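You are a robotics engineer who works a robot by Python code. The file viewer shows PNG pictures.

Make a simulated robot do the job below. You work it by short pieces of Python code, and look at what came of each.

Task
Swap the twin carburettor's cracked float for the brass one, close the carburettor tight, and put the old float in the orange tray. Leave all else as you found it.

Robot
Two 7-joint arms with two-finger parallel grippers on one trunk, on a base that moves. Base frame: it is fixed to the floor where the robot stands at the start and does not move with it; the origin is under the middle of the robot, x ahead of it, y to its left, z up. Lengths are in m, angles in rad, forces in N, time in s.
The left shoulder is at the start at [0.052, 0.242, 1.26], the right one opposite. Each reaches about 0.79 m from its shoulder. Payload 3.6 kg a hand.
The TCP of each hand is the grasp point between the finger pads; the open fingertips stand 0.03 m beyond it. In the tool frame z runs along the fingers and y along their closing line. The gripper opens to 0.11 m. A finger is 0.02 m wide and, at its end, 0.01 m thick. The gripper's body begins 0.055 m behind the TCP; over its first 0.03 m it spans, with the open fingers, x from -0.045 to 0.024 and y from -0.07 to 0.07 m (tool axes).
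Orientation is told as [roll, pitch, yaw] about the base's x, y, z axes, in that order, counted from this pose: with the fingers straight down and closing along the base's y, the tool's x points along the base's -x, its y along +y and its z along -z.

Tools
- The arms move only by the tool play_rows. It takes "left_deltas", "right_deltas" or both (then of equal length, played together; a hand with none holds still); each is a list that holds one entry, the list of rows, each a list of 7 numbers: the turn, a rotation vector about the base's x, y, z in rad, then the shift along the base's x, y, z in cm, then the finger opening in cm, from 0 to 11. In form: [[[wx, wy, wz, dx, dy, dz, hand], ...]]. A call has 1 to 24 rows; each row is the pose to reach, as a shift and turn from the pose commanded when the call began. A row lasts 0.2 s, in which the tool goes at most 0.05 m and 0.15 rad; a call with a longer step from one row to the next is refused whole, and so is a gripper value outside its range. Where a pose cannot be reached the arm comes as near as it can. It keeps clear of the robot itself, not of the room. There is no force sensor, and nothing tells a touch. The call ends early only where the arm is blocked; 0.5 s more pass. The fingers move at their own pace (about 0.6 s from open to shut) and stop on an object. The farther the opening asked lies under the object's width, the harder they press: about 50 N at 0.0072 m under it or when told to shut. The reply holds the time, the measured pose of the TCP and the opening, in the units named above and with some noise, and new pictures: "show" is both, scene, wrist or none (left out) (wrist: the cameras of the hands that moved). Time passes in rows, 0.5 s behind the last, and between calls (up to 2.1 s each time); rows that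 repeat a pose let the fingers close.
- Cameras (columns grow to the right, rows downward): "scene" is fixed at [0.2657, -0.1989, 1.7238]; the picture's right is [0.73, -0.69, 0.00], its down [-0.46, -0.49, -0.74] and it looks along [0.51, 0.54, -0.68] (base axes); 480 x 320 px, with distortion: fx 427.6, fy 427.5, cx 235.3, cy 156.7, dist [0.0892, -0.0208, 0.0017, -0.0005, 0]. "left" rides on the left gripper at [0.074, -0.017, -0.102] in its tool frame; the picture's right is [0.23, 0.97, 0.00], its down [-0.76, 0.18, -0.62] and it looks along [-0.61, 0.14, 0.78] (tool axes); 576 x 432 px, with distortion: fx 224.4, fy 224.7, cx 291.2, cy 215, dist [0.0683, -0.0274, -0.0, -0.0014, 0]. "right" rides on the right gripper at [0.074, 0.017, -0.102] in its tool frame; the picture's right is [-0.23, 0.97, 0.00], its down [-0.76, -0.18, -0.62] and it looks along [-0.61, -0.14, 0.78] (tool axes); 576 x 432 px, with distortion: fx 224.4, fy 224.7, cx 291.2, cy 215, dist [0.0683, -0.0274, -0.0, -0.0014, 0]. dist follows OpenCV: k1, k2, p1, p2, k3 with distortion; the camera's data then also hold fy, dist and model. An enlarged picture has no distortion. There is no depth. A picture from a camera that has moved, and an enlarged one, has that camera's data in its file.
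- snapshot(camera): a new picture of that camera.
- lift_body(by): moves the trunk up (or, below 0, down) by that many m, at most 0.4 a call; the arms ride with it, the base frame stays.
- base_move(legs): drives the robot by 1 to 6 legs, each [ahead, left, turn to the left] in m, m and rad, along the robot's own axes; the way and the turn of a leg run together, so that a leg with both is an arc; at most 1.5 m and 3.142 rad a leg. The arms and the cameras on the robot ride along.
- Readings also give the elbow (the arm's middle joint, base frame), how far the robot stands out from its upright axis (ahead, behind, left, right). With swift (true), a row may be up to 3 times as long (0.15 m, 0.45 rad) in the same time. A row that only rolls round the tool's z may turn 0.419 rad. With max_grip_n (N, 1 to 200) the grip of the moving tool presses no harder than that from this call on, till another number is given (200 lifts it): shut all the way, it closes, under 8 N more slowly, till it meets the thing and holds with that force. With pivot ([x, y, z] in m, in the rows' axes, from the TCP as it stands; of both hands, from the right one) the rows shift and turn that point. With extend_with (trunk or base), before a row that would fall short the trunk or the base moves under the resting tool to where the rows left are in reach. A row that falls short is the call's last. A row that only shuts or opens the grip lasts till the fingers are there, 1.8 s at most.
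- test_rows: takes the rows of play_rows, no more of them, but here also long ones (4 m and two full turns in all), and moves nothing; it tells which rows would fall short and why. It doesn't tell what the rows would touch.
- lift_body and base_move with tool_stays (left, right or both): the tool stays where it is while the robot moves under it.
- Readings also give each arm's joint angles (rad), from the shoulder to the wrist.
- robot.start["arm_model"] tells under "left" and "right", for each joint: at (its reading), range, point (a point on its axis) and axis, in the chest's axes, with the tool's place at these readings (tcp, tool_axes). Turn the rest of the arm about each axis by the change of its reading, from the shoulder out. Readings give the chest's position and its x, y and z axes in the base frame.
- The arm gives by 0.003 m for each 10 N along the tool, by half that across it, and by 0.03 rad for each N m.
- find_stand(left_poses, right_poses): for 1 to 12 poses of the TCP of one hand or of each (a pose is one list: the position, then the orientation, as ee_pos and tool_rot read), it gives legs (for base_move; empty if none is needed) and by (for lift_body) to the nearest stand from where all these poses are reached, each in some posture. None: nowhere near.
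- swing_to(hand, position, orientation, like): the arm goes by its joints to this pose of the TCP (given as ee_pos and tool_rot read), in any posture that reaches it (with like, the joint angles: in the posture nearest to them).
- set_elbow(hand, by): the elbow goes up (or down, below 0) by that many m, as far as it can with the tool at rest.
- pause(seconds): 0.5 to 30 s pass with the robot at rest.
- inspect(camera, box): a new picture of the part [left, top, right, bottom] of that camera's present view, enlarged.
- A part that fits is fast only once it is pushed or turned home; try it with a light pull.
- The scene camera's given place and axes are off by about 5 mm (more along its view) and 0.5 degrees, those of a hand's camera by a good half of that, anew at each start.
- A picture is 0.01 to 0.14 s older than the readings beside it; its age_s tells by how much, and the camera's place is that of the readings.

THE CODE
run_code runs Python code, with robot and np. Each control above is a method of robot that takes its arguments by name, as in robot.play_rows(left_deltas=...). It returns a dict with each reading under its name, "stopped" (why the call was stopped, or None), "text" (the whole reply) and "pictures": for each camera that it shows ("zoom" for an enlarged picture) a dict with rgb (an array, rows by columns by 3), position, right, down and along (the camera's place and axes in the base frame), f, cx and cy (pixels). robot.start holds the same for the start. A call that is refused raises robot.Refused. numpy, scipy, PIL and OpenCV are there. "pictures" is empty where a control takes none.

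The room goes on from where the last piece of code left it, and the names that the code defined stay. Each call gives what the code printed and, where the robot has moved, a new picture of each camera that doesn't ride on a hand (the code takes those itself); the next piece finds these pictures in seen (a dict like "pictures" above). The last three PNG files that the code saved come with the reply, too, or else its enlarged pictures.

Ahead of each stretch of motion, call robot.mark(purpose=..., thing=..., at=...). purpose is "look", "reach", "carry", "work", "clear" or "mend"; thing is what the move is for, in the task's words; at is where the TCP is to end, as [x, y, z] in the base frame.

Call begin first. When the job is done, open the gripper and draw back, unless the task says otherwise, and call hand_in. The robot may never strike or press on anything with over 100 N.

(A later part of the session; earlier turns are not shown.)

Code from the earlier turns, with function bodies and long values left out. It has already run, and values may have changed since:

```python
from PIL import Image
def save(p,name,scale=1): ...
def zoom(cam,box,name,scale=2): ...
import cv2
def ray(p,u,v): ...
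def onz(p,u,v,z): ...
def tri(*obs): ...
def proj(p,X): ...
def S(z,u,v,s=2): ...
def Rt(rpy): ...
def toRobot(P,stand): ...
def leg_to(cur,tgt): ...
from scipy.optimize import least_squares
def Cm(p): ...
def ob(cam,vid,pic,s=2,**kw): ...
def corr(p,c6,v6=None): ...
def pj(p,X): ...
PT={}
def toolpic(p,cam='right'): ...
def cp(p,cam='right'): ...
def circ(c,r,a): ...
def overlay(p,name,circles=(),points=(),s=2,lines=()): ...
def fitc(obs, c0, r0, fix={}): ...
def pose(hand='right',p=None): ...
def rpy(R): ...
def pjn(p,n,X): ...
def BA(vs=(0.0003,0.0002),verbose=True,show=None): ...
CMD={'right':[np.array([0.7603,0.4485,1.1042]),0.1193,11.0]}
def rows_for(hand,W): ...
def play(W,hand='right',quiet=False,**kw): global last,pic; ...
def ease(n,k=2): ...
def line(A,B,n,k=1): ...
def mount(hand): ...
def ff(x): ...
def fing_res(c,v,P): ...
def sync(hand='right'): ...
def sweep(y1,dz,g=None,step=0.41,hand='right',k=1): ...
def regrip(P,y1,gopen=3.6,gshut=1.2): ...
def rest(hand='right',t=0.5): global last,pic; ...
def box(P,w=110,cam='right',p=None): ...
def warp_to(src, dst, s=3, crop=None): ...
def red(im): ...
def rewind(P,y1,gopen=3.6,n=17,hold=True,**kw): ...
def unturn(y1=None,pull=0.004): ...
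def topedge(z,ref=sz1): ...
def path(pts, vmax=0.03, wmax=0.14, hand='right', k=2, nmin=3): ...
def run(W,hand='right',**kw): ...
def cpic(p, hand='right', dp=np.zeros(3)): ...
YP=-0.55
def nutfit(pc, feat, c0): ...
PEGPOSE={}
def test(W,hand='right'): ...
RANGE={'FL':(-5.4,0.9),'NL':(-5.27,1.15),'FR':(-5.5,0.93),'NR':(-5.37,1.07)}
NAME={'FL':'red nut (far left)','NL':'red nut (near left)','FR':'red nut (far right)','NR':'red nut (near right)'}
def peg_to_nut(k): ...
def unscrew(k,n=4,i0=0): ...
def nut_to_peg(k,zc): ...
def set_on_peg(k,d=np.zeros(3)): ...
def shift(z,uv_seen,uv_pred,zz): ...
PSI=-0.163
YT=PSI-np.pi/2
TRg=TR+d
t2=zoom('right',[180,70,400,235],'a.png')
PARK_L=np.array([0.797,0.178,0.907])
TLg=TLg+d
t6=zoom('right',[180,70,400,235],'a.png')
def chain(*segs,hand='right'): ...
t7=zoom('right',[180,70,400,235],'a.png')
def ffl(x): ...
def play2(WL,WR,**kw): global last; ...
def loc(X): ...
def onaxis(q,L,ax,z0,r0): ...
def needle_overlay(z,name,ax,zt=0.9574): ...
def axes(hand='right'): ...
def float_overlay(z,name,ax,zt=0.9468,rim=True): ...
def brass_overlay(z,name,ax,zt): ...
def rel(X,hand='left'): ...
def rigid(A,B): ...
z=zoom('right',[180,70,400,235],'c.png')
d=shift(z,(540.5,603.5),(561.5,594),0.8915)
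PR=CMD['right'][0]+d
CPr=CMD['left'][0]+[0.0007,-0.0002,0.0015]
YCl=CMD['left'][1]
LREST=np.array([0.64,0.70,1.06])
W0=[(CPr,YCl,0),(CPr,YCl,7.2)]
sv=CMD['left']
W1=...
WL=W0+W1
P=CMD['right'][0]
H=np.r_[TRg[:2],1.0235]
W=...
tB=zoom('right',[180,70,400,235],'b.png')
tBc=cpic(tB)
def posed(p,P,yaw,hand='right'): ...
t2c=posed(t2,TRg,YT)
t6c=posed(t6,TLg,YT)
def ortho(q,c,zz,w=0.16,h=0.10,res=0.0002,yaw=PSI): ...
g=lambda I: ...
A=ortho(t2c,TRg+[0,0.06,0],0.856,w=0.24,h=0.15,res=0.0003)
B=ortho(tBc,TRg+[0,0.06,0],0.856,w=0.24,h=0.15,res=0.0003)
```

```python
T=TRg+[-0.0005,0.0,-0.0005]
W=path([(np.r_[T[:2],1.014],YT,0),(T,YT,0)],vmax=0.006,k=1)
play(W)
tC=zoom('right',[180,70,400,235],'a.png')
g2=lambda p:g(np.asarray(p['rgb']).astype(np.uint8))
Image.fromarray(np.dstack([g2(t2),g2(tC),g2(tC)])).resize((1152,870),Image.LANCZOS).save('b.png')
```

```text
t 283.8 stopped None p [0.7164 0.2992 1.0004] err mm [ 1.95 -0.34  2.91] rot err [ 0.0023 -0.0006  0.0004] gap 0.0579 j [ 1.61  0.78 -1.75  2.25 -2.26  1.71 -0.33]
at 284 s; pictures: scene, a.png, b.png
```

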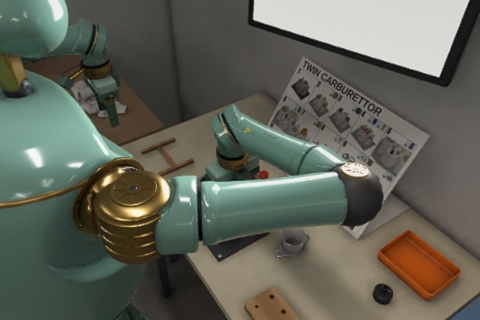

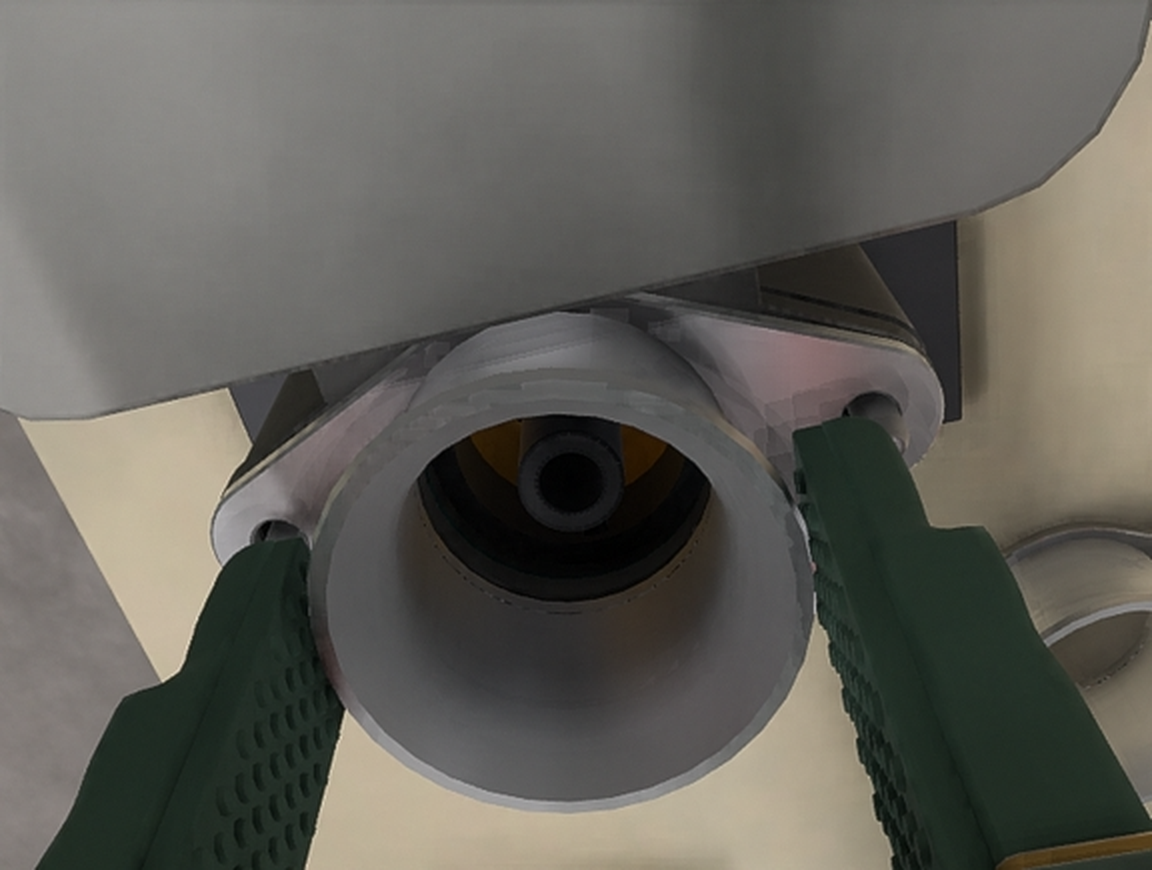

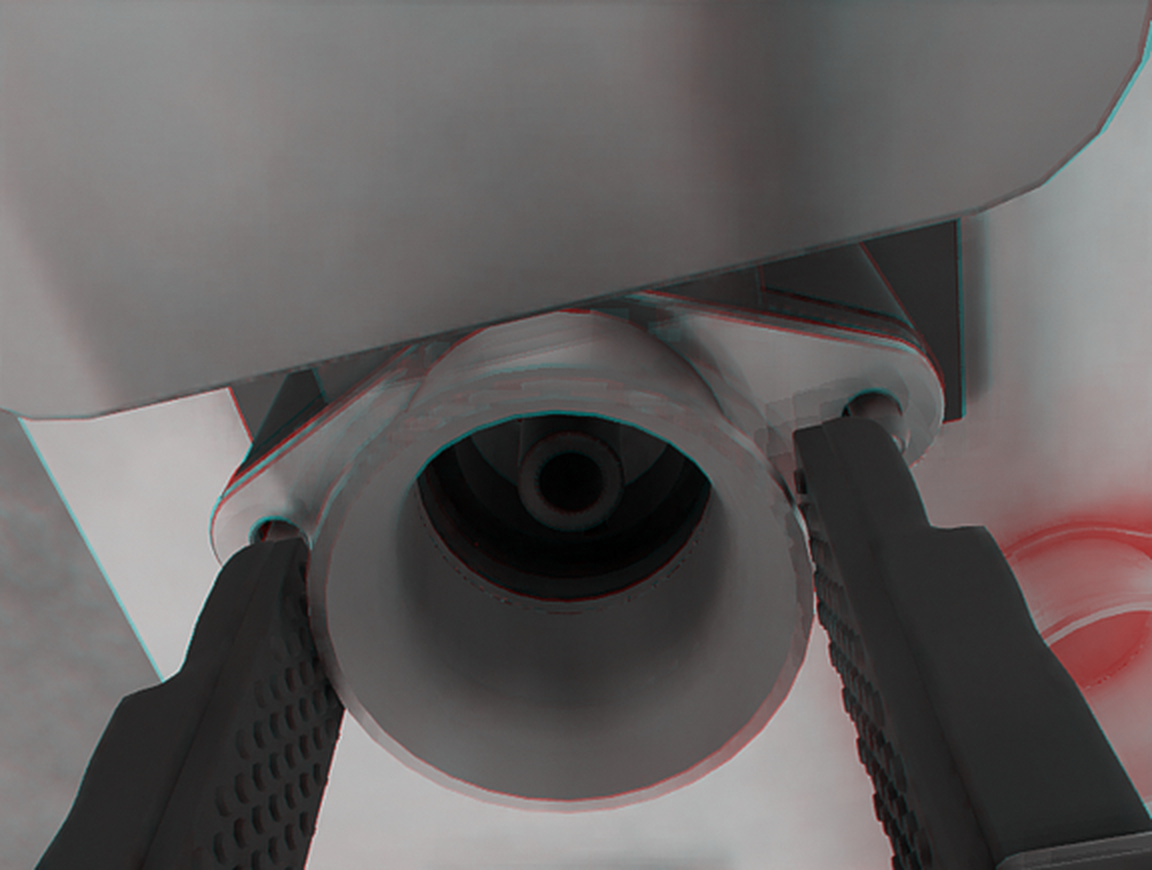

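```python
P=CMD['right'][0]
robot.mark(purpose='clear',thing='right trumpet',at=(P+[0,0,0.03]).tolist())
play([(P,YT,7.2)],quiet=True)
G=PARK_L+[-0.0015,0,0]
robot.mark(purpose='reach',thing='left trumpet',at=G.tolist())
W=path([(P+[0,0,0.022],YT,7.2),(P+[0.012,-0.025,0.032],YT,7.2),(np.array([0.775,0.20,0.995]),YT,7.2),(G+[0,0,0.035],YT,7.2),(G,YT,7.2)],vmax=0.03)
print(len(W)); run(W); rest()
tD=zoom('right',[180,70,400,235],'a.png'); save(t7,'b.png',2)
```

```text
9
t 286.8 stopped None p [0.7965 0.1793 0.9073] err mm [ 0.96  1.31 -0.25] rot err [0.0006 0.0005 0.0025] gap 0.0719 j [ 1.47  1.01 -1.85  1.9  -2.23  1.41 -0.73]
t 287.3 p [0.7965 0.1794 0.9075] err mm [1.05 1.36 0.02] rot err [0.0008 0.0008 0.0019] gap 0.0719
at 287 s; pictures: scene, a.png, b.png
```

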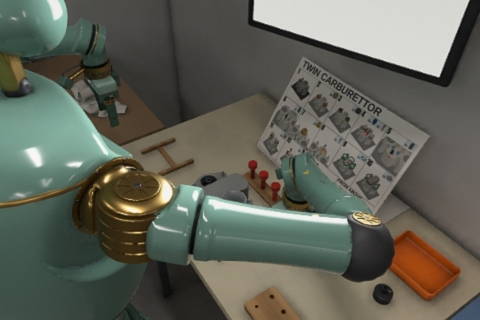

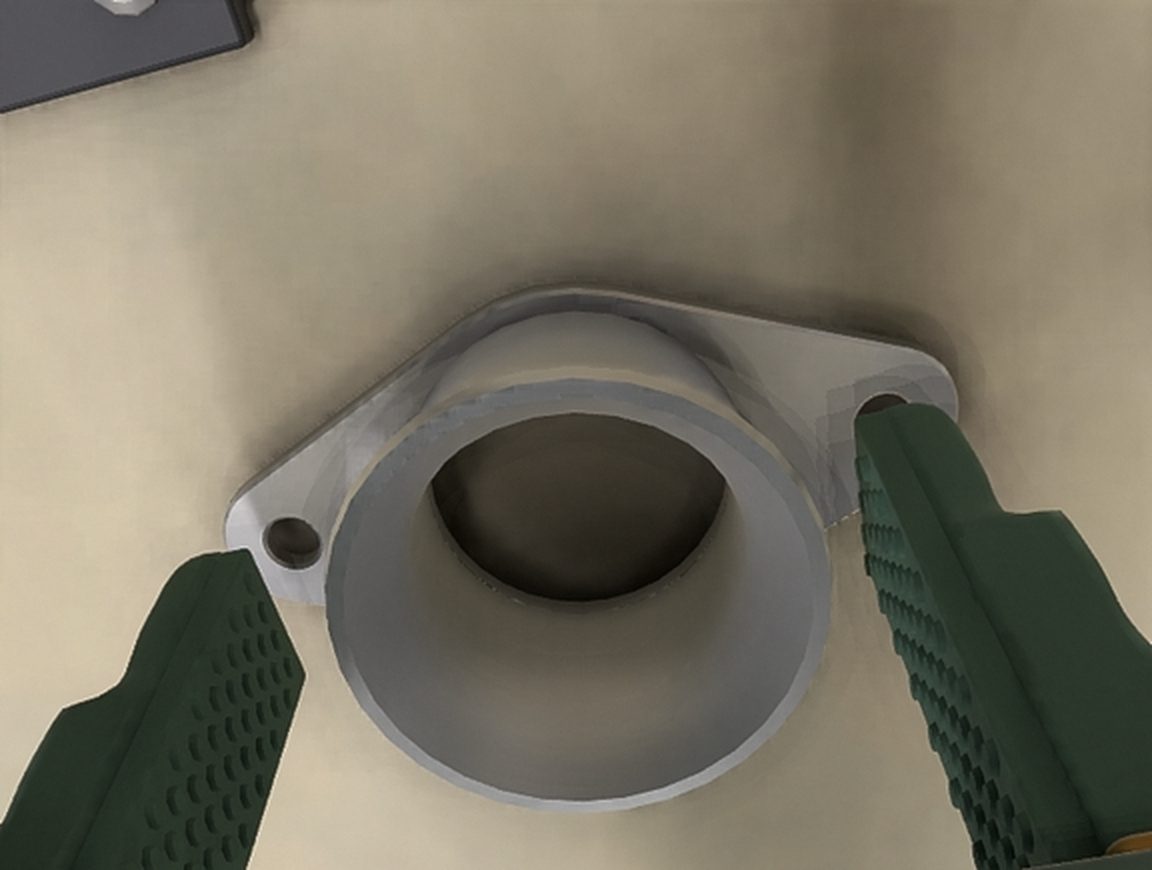

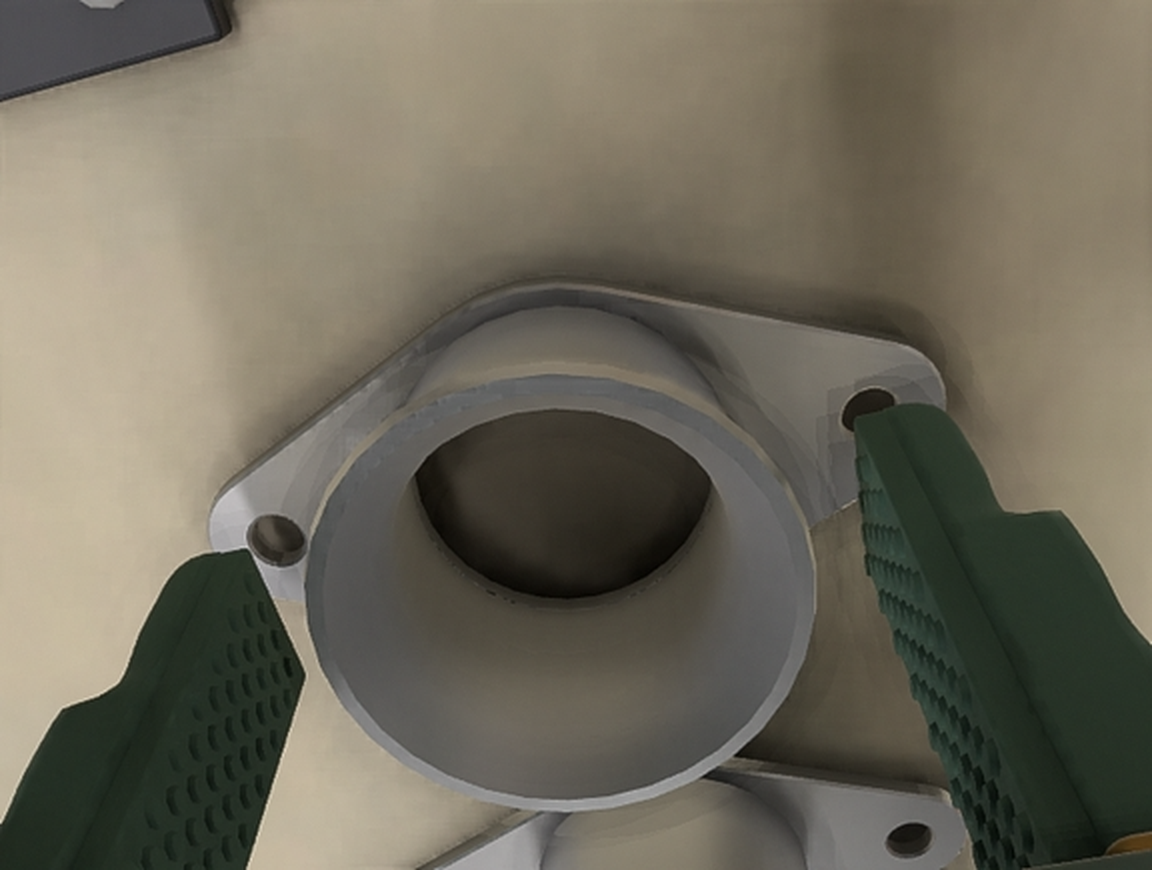

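```python
d=shift(tD,(579,596),(561.5,594),0.8915); print(d)
P=CMD['right'][0]+d
play([(P,YT,6.9),(P,YT,0)],max_grip_n=25)
tE=zoom('right',[180,70,400,235],'a.png')
robot.mark(purpose='carry',thing='left trumpet',at=TLg.tolist())
H=np.r_[TLg[:2],1.0235]
W=path([(P+[0,0,0.04],YT,0),(np.array([0.793,0.21,1.025]),YT,0),(np.array([0.77,0.295,1.058]),YT,0),(np.array([0.741,0.392,1.046]),YT,0),(H+[0,0,0.008],YT,0),(H,YT,0)],vmax=0.03)
print(len(W)); run(W); rest()
tF=zoom('right',[180,70,400,235],'b.png'); tFc=cpic(tF)
A=ortho(t6c,TLg+[0,0.06,0],0.856,w=0.24,h=0.15,res=0.0003); B=ortho(tFc,TLg+[0,0.06,0],0.856,w=0.24,h=0.15,res=0.0003)
Image.fromarray(np.dstack([g(A),g(B),g(B)])).resize((1600,1000),Image.LANCZOS).save('c.png')
```

```text
[ 0.0017 -0.001   0.    ]
t 288.3 stopped None p [0.7962 0.1767 0.907 ] err mm [-1.04 -0.28 -0.52] rot err [-0.0003 -0.0011  0.    ] gap 0.0579 j [ 1.47  1.01 -1.85  1.89 -2.22  1.4  -0.74]
13
t 291.3 stopped None p [0.7351 0.41   1.0251] err mm [-0.86 -1.66  1.55] rot err [-0.0025  0.0012 -0.0009] gap 0.0579 j [ 1.66  0.41 -1.7   1.96 -2.16  1.74 -0.26]
t 291.8 p [0.7365 0.4113 1.0245] err mm [ 0.55 -0.42  1.  ] rot err [-0.0016 -0.001  -0.0001] gap 0.0579
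at 292 s; pictures: scene, a.png, b.png, c.png
```

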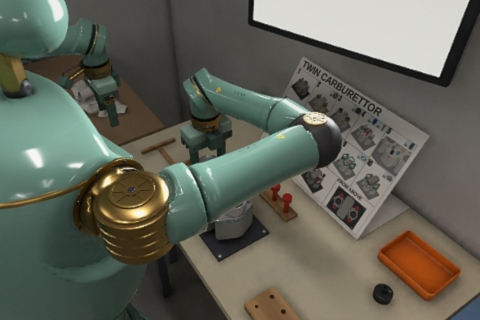

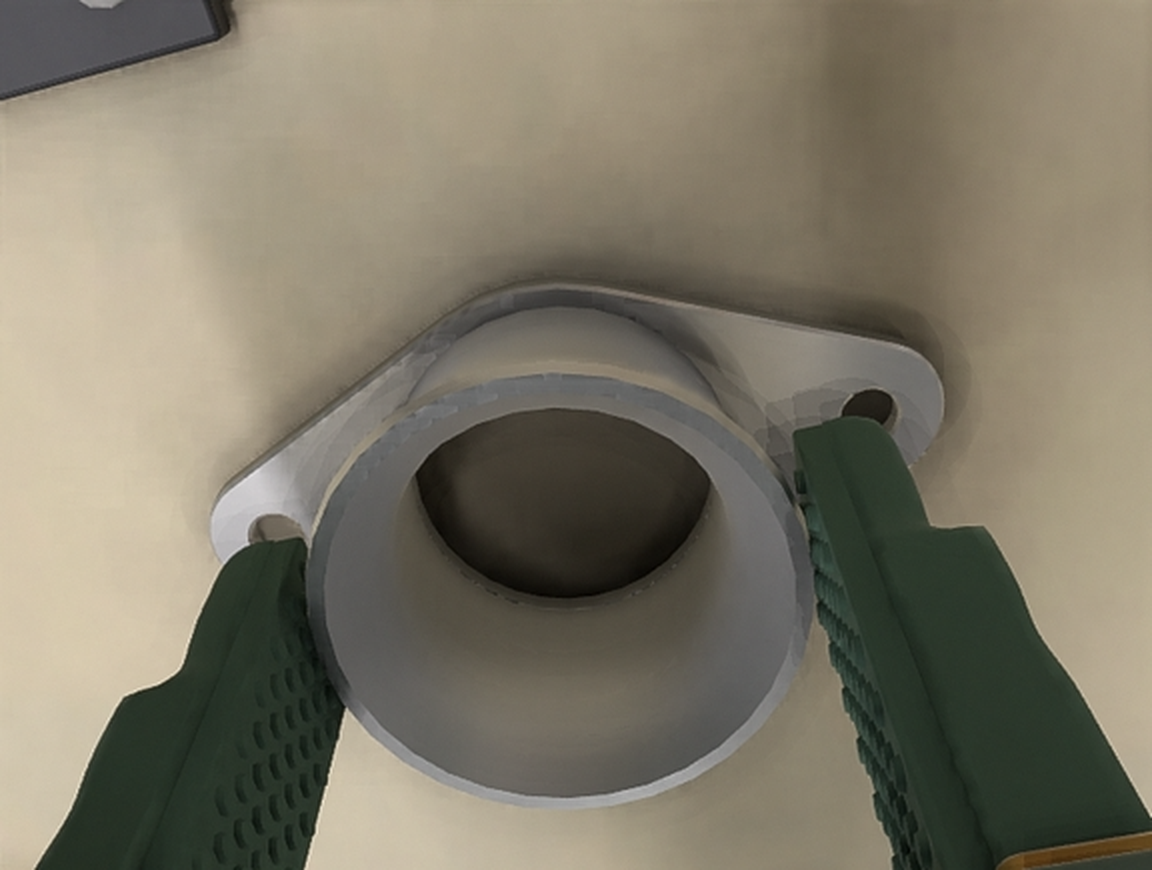

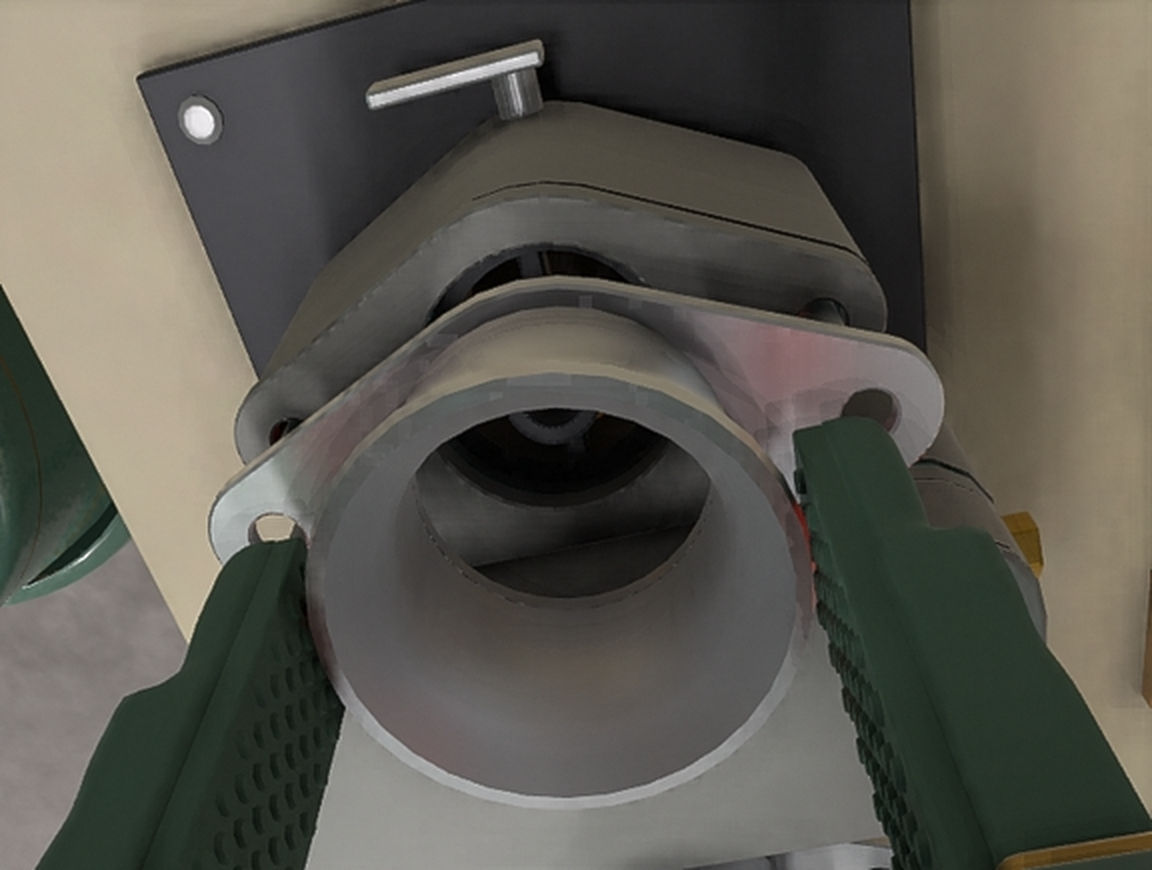

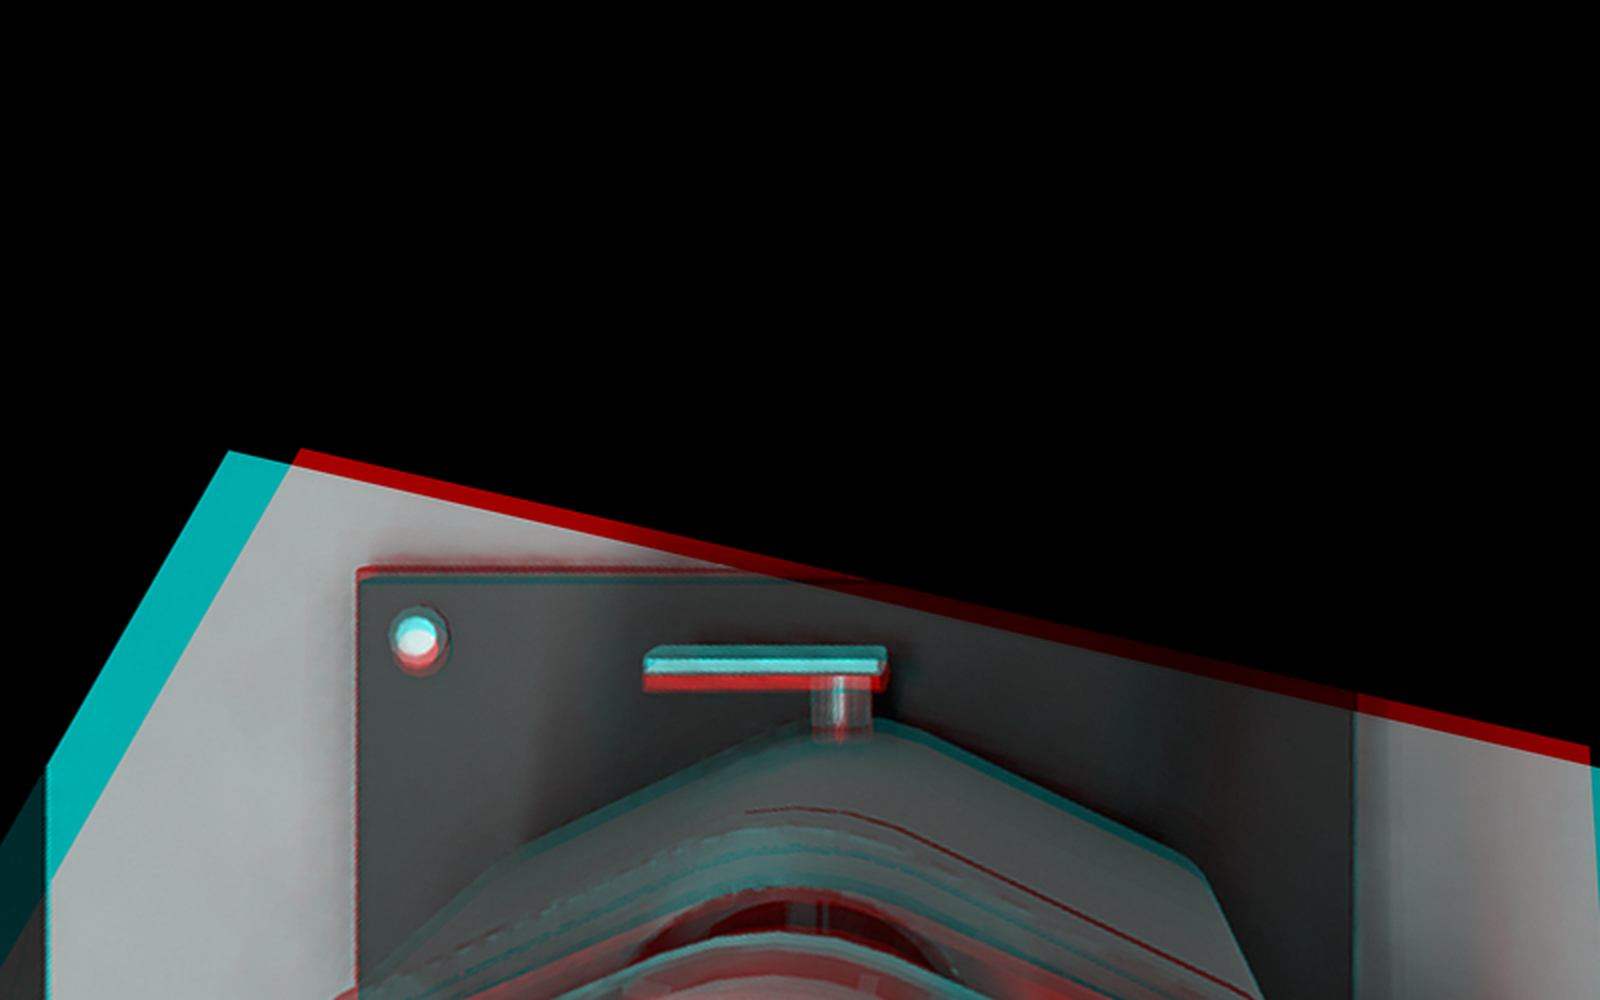

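```python
for zz in (0.944,0.948):
    a,r0=fitc([(t6c,[(503,482),(610,482),(556,532),(556,433),(519,517),(594,517)])],np.r_[TLg[:2],zz],0.008,{2:zz})
    b,r=fitc([(tFc,[(511,414),(600,413),(555,446),(524,434),(587,434)])],np.r_[TLg[:2],zz],0.008,{2:zz})
    print(zz,a,b,(b-a)*1000,r)
# lip and flange holes in the hand, now and at the start
for nm,q,zz in (('now',tFc,1.0235),('t6',t6c,0.998)):
    pass
lipN,_=fitc([(tFc,[(305,600),(560,374),(563,808),(813,585)])],np.r_[TLg[:2],1.0075],0.029,{2:1.0075})
lip6,_=fitc([(t6c,[(303,600),(560,378),(563,815),(816,585)])],np.r_[TLg[:2],0.982],0.029,{2:0.982})
print(lipN,lip6,(lipN-lip6)*1000)
A=ortho(t6c,TLg+[0,0.0,0],0.940,w=0.12,h=0.075,res=0.00015); B=ortho(tFc,TLg+[0,0.0,0],0.940,w=0.12,h=0.075,res=0.00015)
Image.fromarray(np.vstack([A,B])).save('a.png')
br=lambda I:np.clip(255*(I/255.)**0.6,0,255).astype(np.uint8)
Image.fromarray(br(np.dstack([g(A),g(B),g(B)]))).resize((1600,1000),Image.LANCZOS).save('c.png')
```

```text
0.944 [0.7343 0.4108 0.944  0.0075] [0.7343 0.4123 0.944  0.0072] [ 0.0353  1.5059  0.     -0.2507] [-0.01  0.01  0.    0.01 -0.01]
0.948 [0.7351 0.4126 0.948  0.0073] [0.735  0.4138 0.948  0.007 ] [-0.0807  1.2234  0.     -0.2177] [-0.01  0.01  0.    0.01 -0.01]
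[0.7358 0.4119 1.0075 0.0286] [0.7355 0.4112 0.982  0.029 ] [ 0.2309  0.7722 25.5    -0.3924]
at 292 s; pictures: a.png, c.png
```

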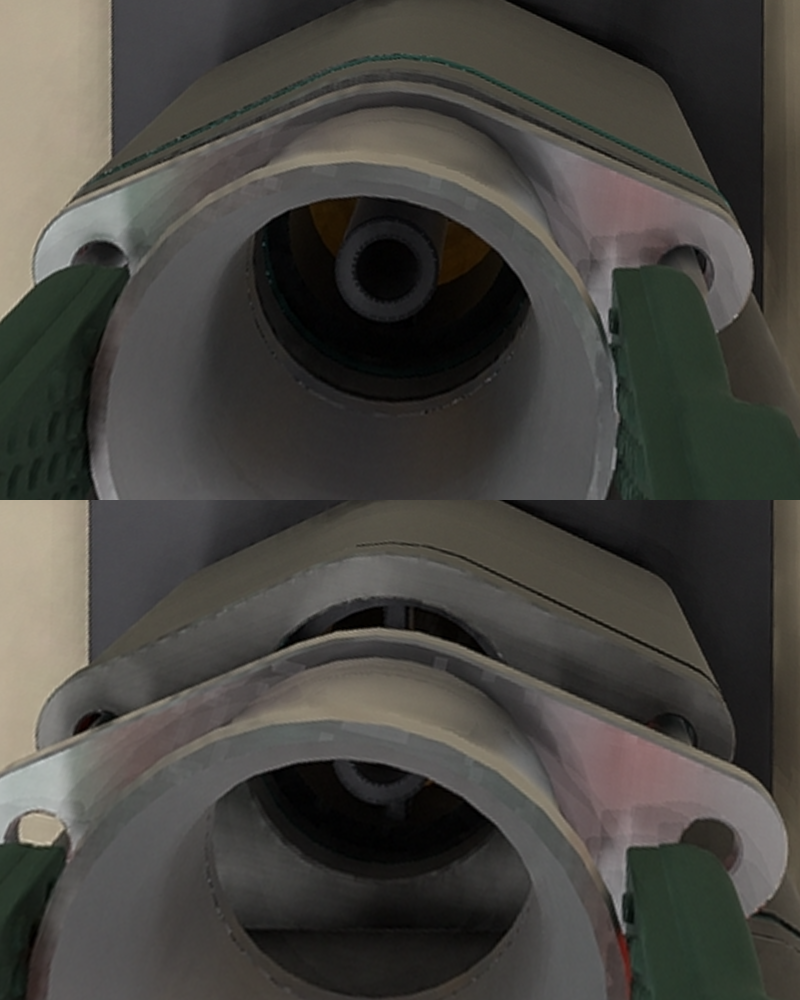

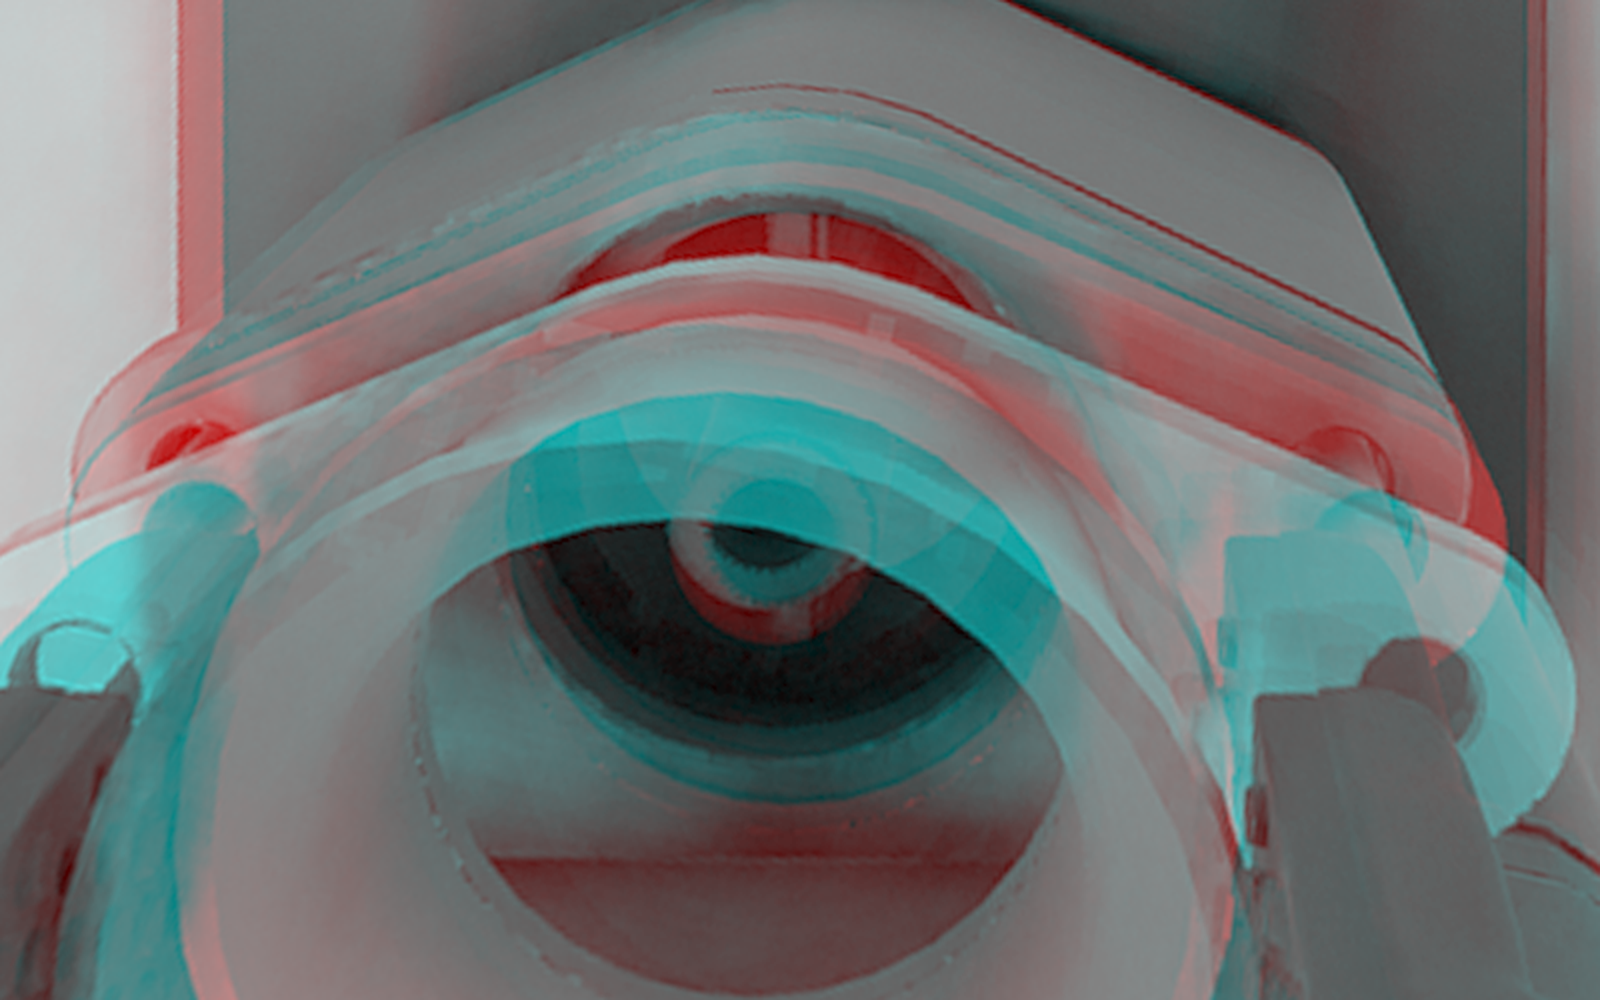

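```python
def crop(p,b,s=6):
    return np.array(Image.fromarray(np.asarray(p['rgb']).astype(np.uint8)).crop(b).resize(((b[2]-b[0])*s,(b[3]-b[1])*s),Image.LANCZOS))
bl=(95,225,175,295); bR=(400,155,480,235)
Image.fromarray(np.vstack([np.hstack([br(crop(p,bl)),br(crop(p,(400,160,480,230)))]) for p in (t6,tF)])).save('a.png')
# register the trumpet (in the hand) between the two pictures by its lip and flange outline
def reg(qa,za,qb,zb,pa,pb):
    # features given as (u,v,height below TCP); solve for shift of the part in the hand
    def f(x):
        out=[]
        for (u,v,h),(u2,v2) in zip(pa,pb):
            X=onz(*S(qa,u,v),za-h)+[x[0],x[1],zb-za+x[2]]
            out+=list((pj(qb,X)[0]+.5)*2-.5-[u2,v2])
        return out
    s=least_squares(f,np.zeros(3),x_scale=1e-3); return s.x*1000,np.round(s.fun,1)
```

```text
at 292 s; pictures: a.png
```

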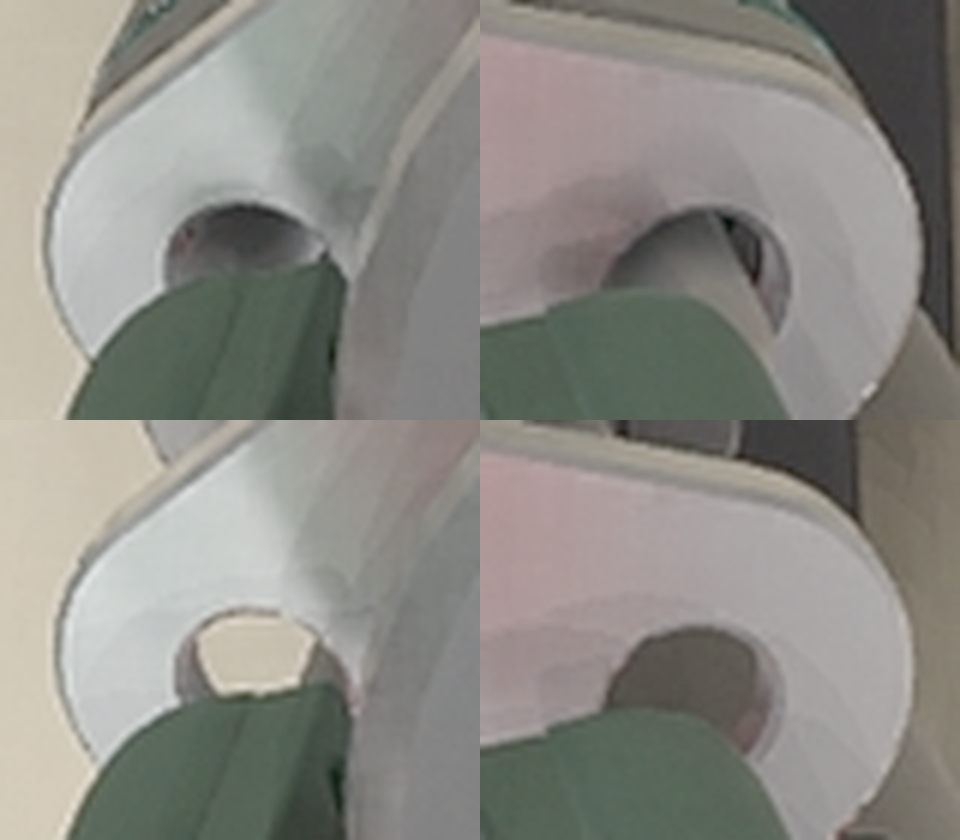

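```python
x,res=reg(t6c,0.998,tFc,1.0235,[(272,540,0.053),(866,412,0.053),(560,378,0.016),(563,815,0.016)],[(276,535.3),(863.7,411.3),(560,374),(563,808)])
print(x,res)
dxy=np.array([0.0,1.4])-x[:2]; print(dxy)
assert np.abs(dxy).max()<2.2
T=TLg+np.r_[dxy*1e-3*0.85,-0.0005-0.5e-3*x[2]]; print(T)
W=path([(np.r_[T[:2],1.0155],YT,0),(T,YT,0)],vmax=0.005,k=1)
play(W)
tG=zoom('right',[180,70,400,235],'a.png')
Image.fromarray(np.dstack([g2(t6),g2(tG),g2(tG)])).resize((1152,870),Image.LANCZOS).save('b.png')
```

```text
[-0.1288 -0.395  -1.8939] [-0.7  0.9 -0.6 -1.9  0.6  0.9  0.4 -0.2]
[0.1288 1.795 ]
[0.7361 0.4132 0.9984]
t 293.1 stopped None p [0.7364 0.4133 0.9998] err mm [0.29 0.04 1.32] rot err [-0.0012 -0.0006  0.0015] gap 0.0579 j [ 1.62  0.39 -1.73  1.94 -2.19  1.7  -0.25]
at 293 s; pictures: scene, a.png, b.png
```

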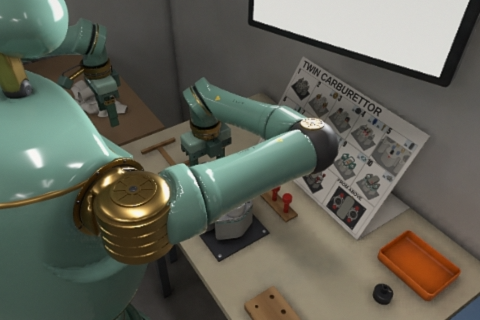

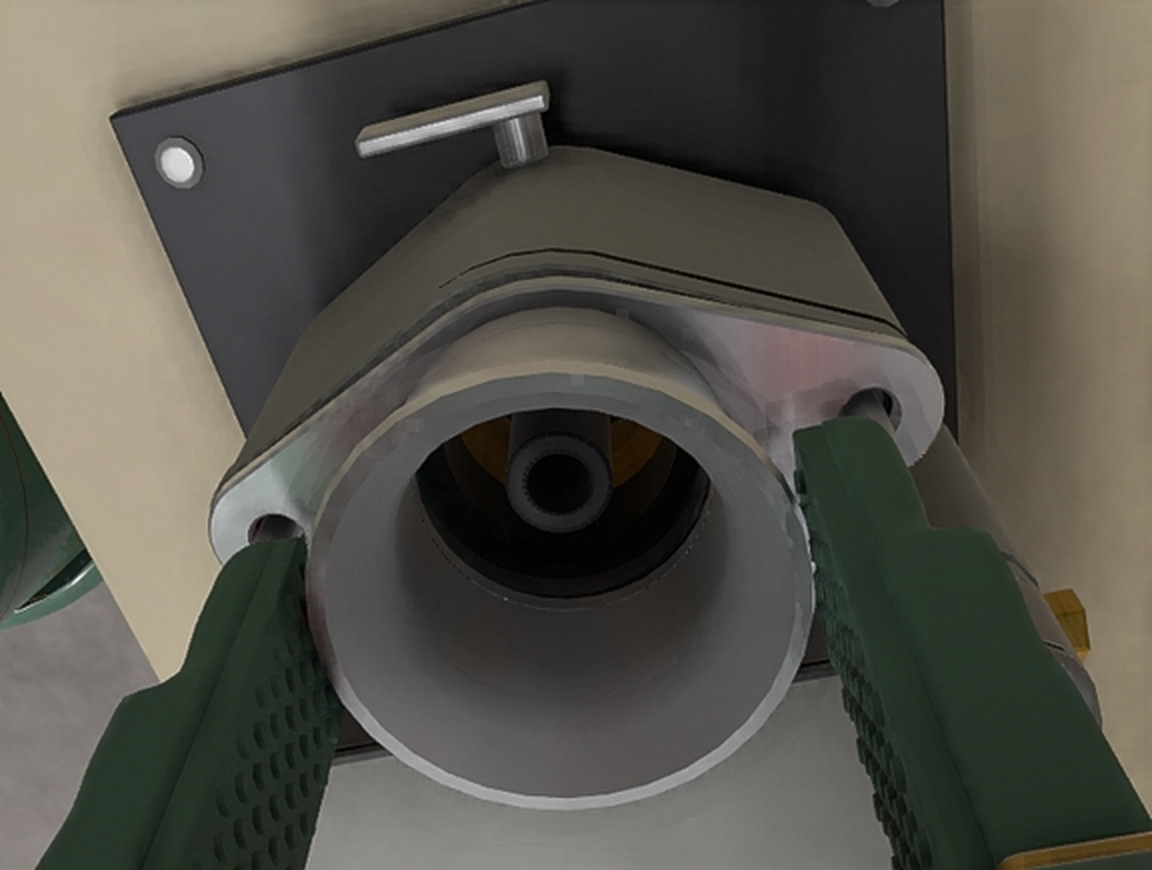

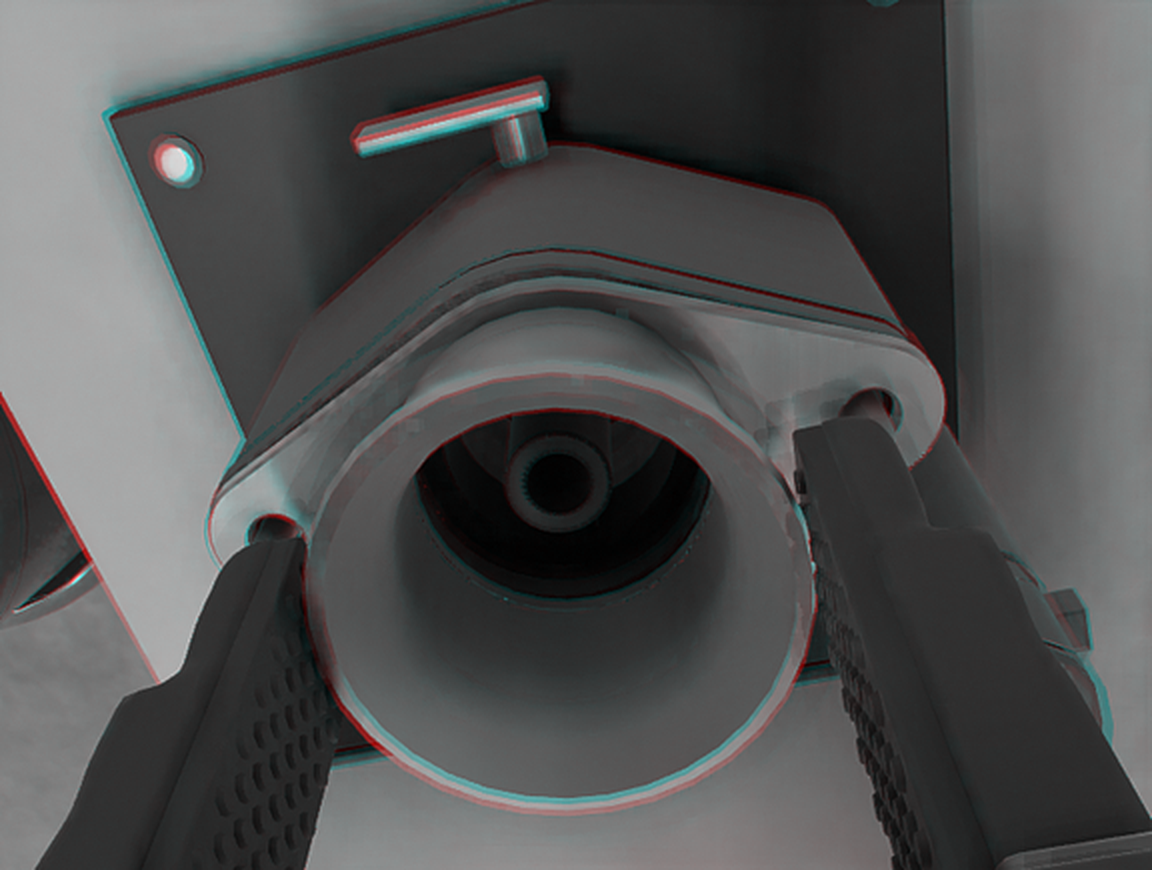

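```python
print([ (j['range'] if isinstance(j,dict) else j) for j in (robot.start['arm_model']['right']['joints'] if 'joints' in robot.start['arm_model']['right'] else [])])
P=CMD['right'][0]
robot.mark(purpose='clear',thing='left trumpet',at=(P+[0,0,0.03]).tolist())
play([(P,YT,7.2)],quiet=True)
G=PEGPOSE['FL'].copy()
robot.mark(purpose='reach',thing=NAME['FL'],at=G.tolist())
W=path([(P+[0,0,0.022],YT,7.2),(P+[0.03,0,0.034],YT+0.25,6.5),(np.array([0.84,0.407,1.012]),YP-0.3,4.5),(G+[-0.002,0,0.035],YP,3.8),(G,YP,3.8)],vmax=0.03)
print(len(W)); run(W); rest()
n1=zoom('right',[232,130,352,220],'a.png')
s1=zoom('scene',[180,150,262,225],'b.png')
zoom('scene',[255,55,435,245],'c.png')
```

```text
[]
15
t 297.4 stopped None p [0.8856 0.4061 0.9307] err mm [-0.09  0.61  0.74] rot err [-0.0006  0.0023 -0.0025] gap 0.0377 j [ 1.58  0.24 -1.9   1.24 -1.94  1.44 -1.88]
t 297.9 p [0.8856 0.4061 0.931 ] err mm [-0.09  0.62  1.04] rot err [-0.0003  0.0023 -0.0028] gap 0.0377
at 298 s; pictures: scene, a.png, b.png, c.png
```

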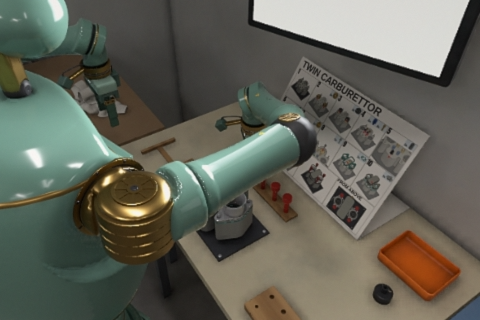

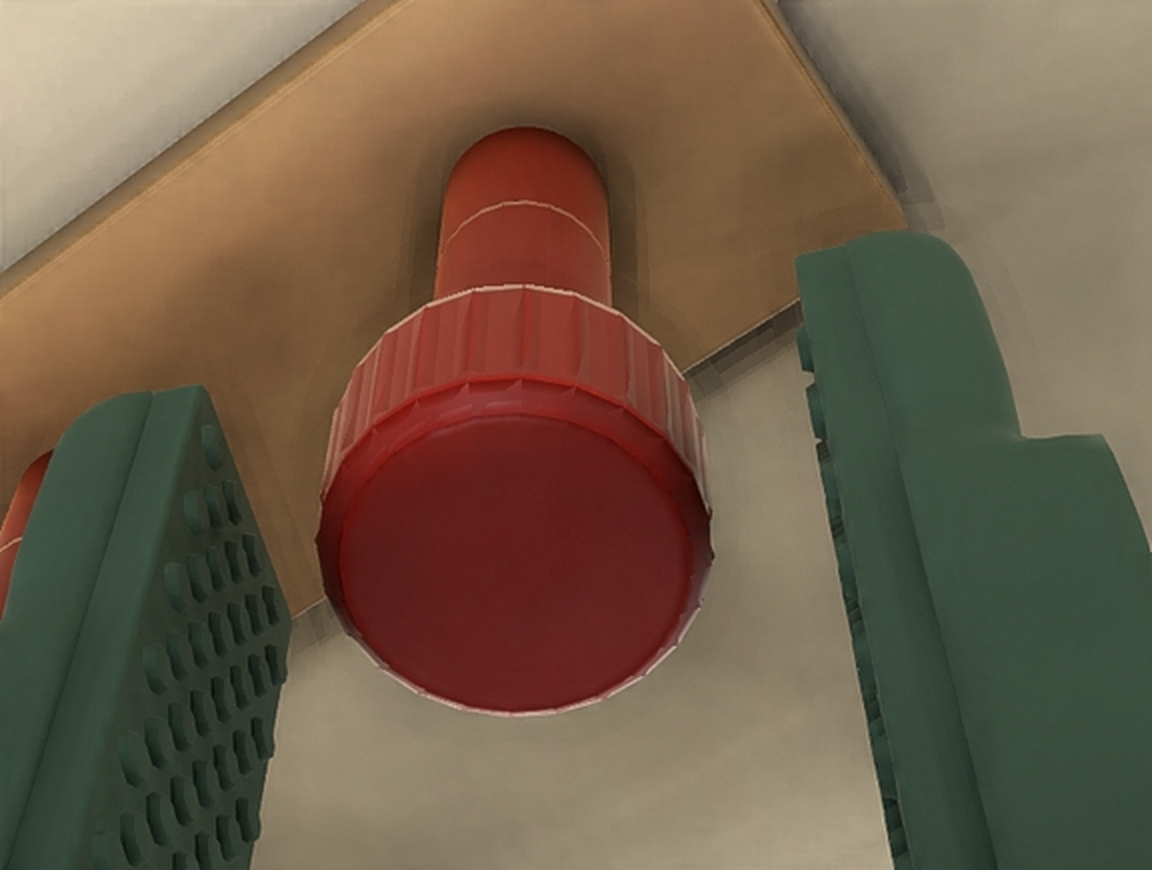

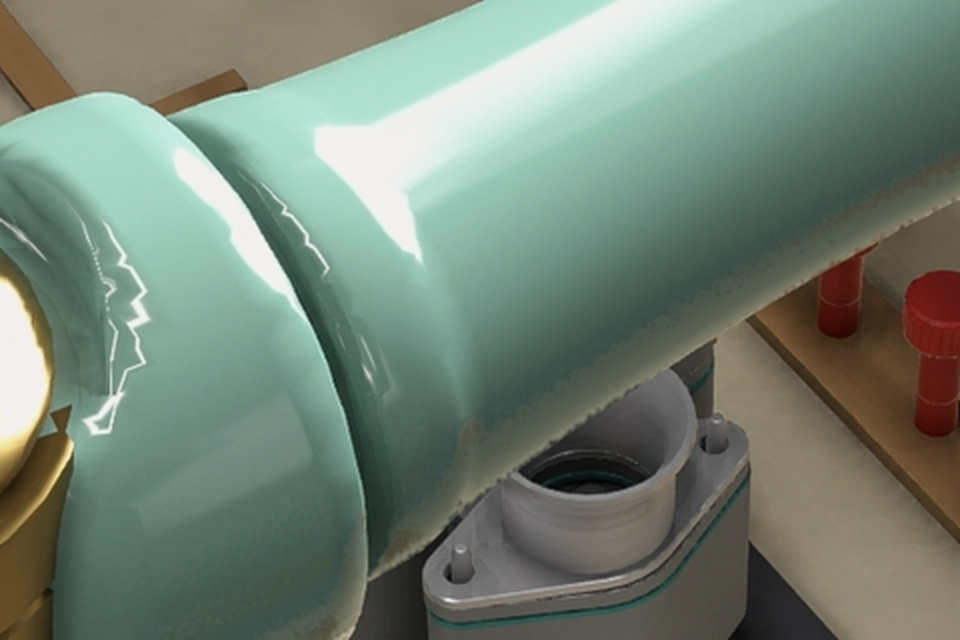

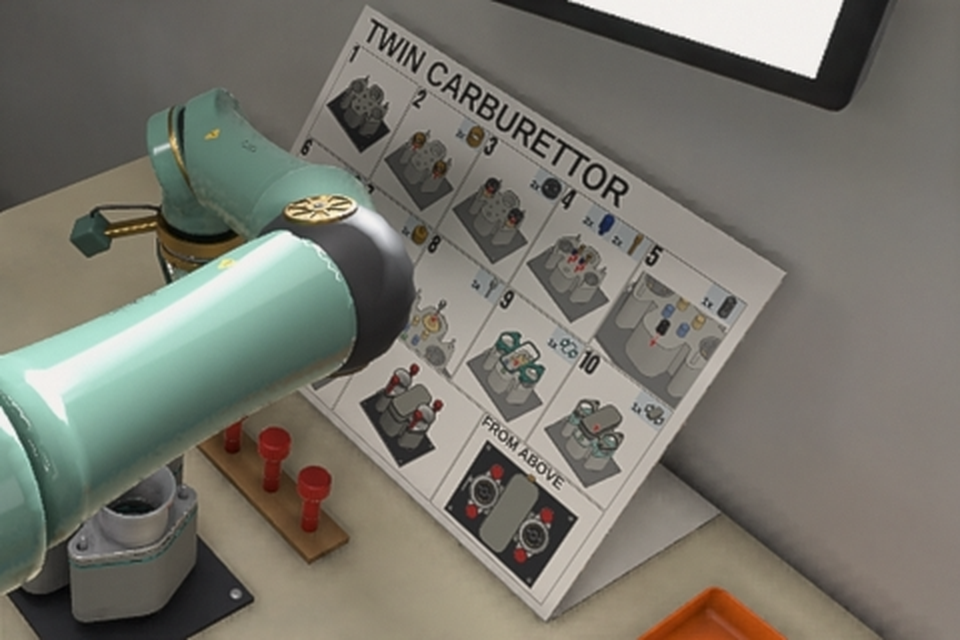

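```python
am=robot.start['arm_model']['right']; print(am.keys() if isinstance(am,dict) else type(am))
print({k:(v['range'] if isinstance(v,dict) and 'range' in v else None) for k,v in am.items()})
print(RANGE, NAME)
q=cpic(n1)
c,r=fitc([(q,[(340,555),(692,555),(518,415),(520,710),(390,668),(645,665)])],np.r_[CMD['right'][0][:2],0.914],0.011,{2:0.914})
print(c,r,rel(c[:3],'right'))
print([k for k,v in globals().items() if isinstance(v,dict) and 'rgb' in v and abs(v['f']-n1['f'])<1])
for k in ('FL','NR','FR','NL'):
    N=PT[k]+[0,0,0.016]; lo,hi=RANGE[k]
    W=[(N+[0,0,0.05],hi+e,0) for e in (0,0.05,0.1,0.15,0.2,0.25,0.3)]+[(N+[0,0,0.05],-2,0)]+[(N,lo-e,0) for e in (0,0.05,0.1,0.15,0.2,0.25,0.3)]
    print(k,test(W)[:700])
```

```text
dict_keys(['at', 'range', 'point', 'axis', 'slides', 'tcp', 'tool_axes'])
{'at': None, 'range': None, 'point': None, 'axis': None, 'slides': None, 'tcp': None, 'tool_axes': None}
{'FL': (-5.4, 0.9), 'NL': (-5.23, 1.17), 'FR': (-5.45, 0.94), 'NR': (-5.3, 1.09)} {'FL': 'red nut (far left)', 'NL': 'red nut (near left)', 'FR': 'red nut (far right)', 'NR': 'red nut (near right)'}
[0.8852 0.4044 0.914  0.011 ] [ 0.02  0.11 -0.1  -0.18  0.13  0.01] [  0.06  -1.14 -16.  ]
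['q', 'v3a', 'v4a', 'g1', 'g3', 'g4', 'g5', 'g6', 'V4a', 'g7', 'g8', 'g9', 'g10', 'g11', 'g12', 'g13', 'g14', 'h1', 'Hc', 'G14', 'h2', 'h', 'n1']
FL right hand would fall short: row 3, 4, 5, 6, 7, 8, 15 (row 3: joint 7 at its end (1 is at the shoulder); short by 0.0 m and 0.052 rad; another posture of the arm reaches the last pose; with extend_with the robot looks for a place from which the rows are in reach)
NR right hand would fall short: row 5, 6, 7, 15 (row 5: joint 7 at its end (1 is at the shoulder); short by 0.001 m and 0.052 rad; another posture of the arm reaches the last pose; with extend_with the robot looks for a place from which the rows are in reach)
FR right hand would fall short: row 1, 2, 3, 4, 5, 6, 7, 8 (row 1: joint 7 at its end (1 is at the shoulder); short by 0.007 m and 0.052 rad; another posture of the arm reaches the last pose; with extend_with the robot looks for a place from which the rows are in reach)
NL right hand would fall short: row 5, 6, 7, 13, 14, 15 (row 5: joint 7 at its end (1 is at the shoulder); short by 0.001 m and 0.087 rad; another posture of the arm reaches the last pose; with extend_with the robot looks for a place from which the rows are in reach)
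at 298 s; pictures: scene
```

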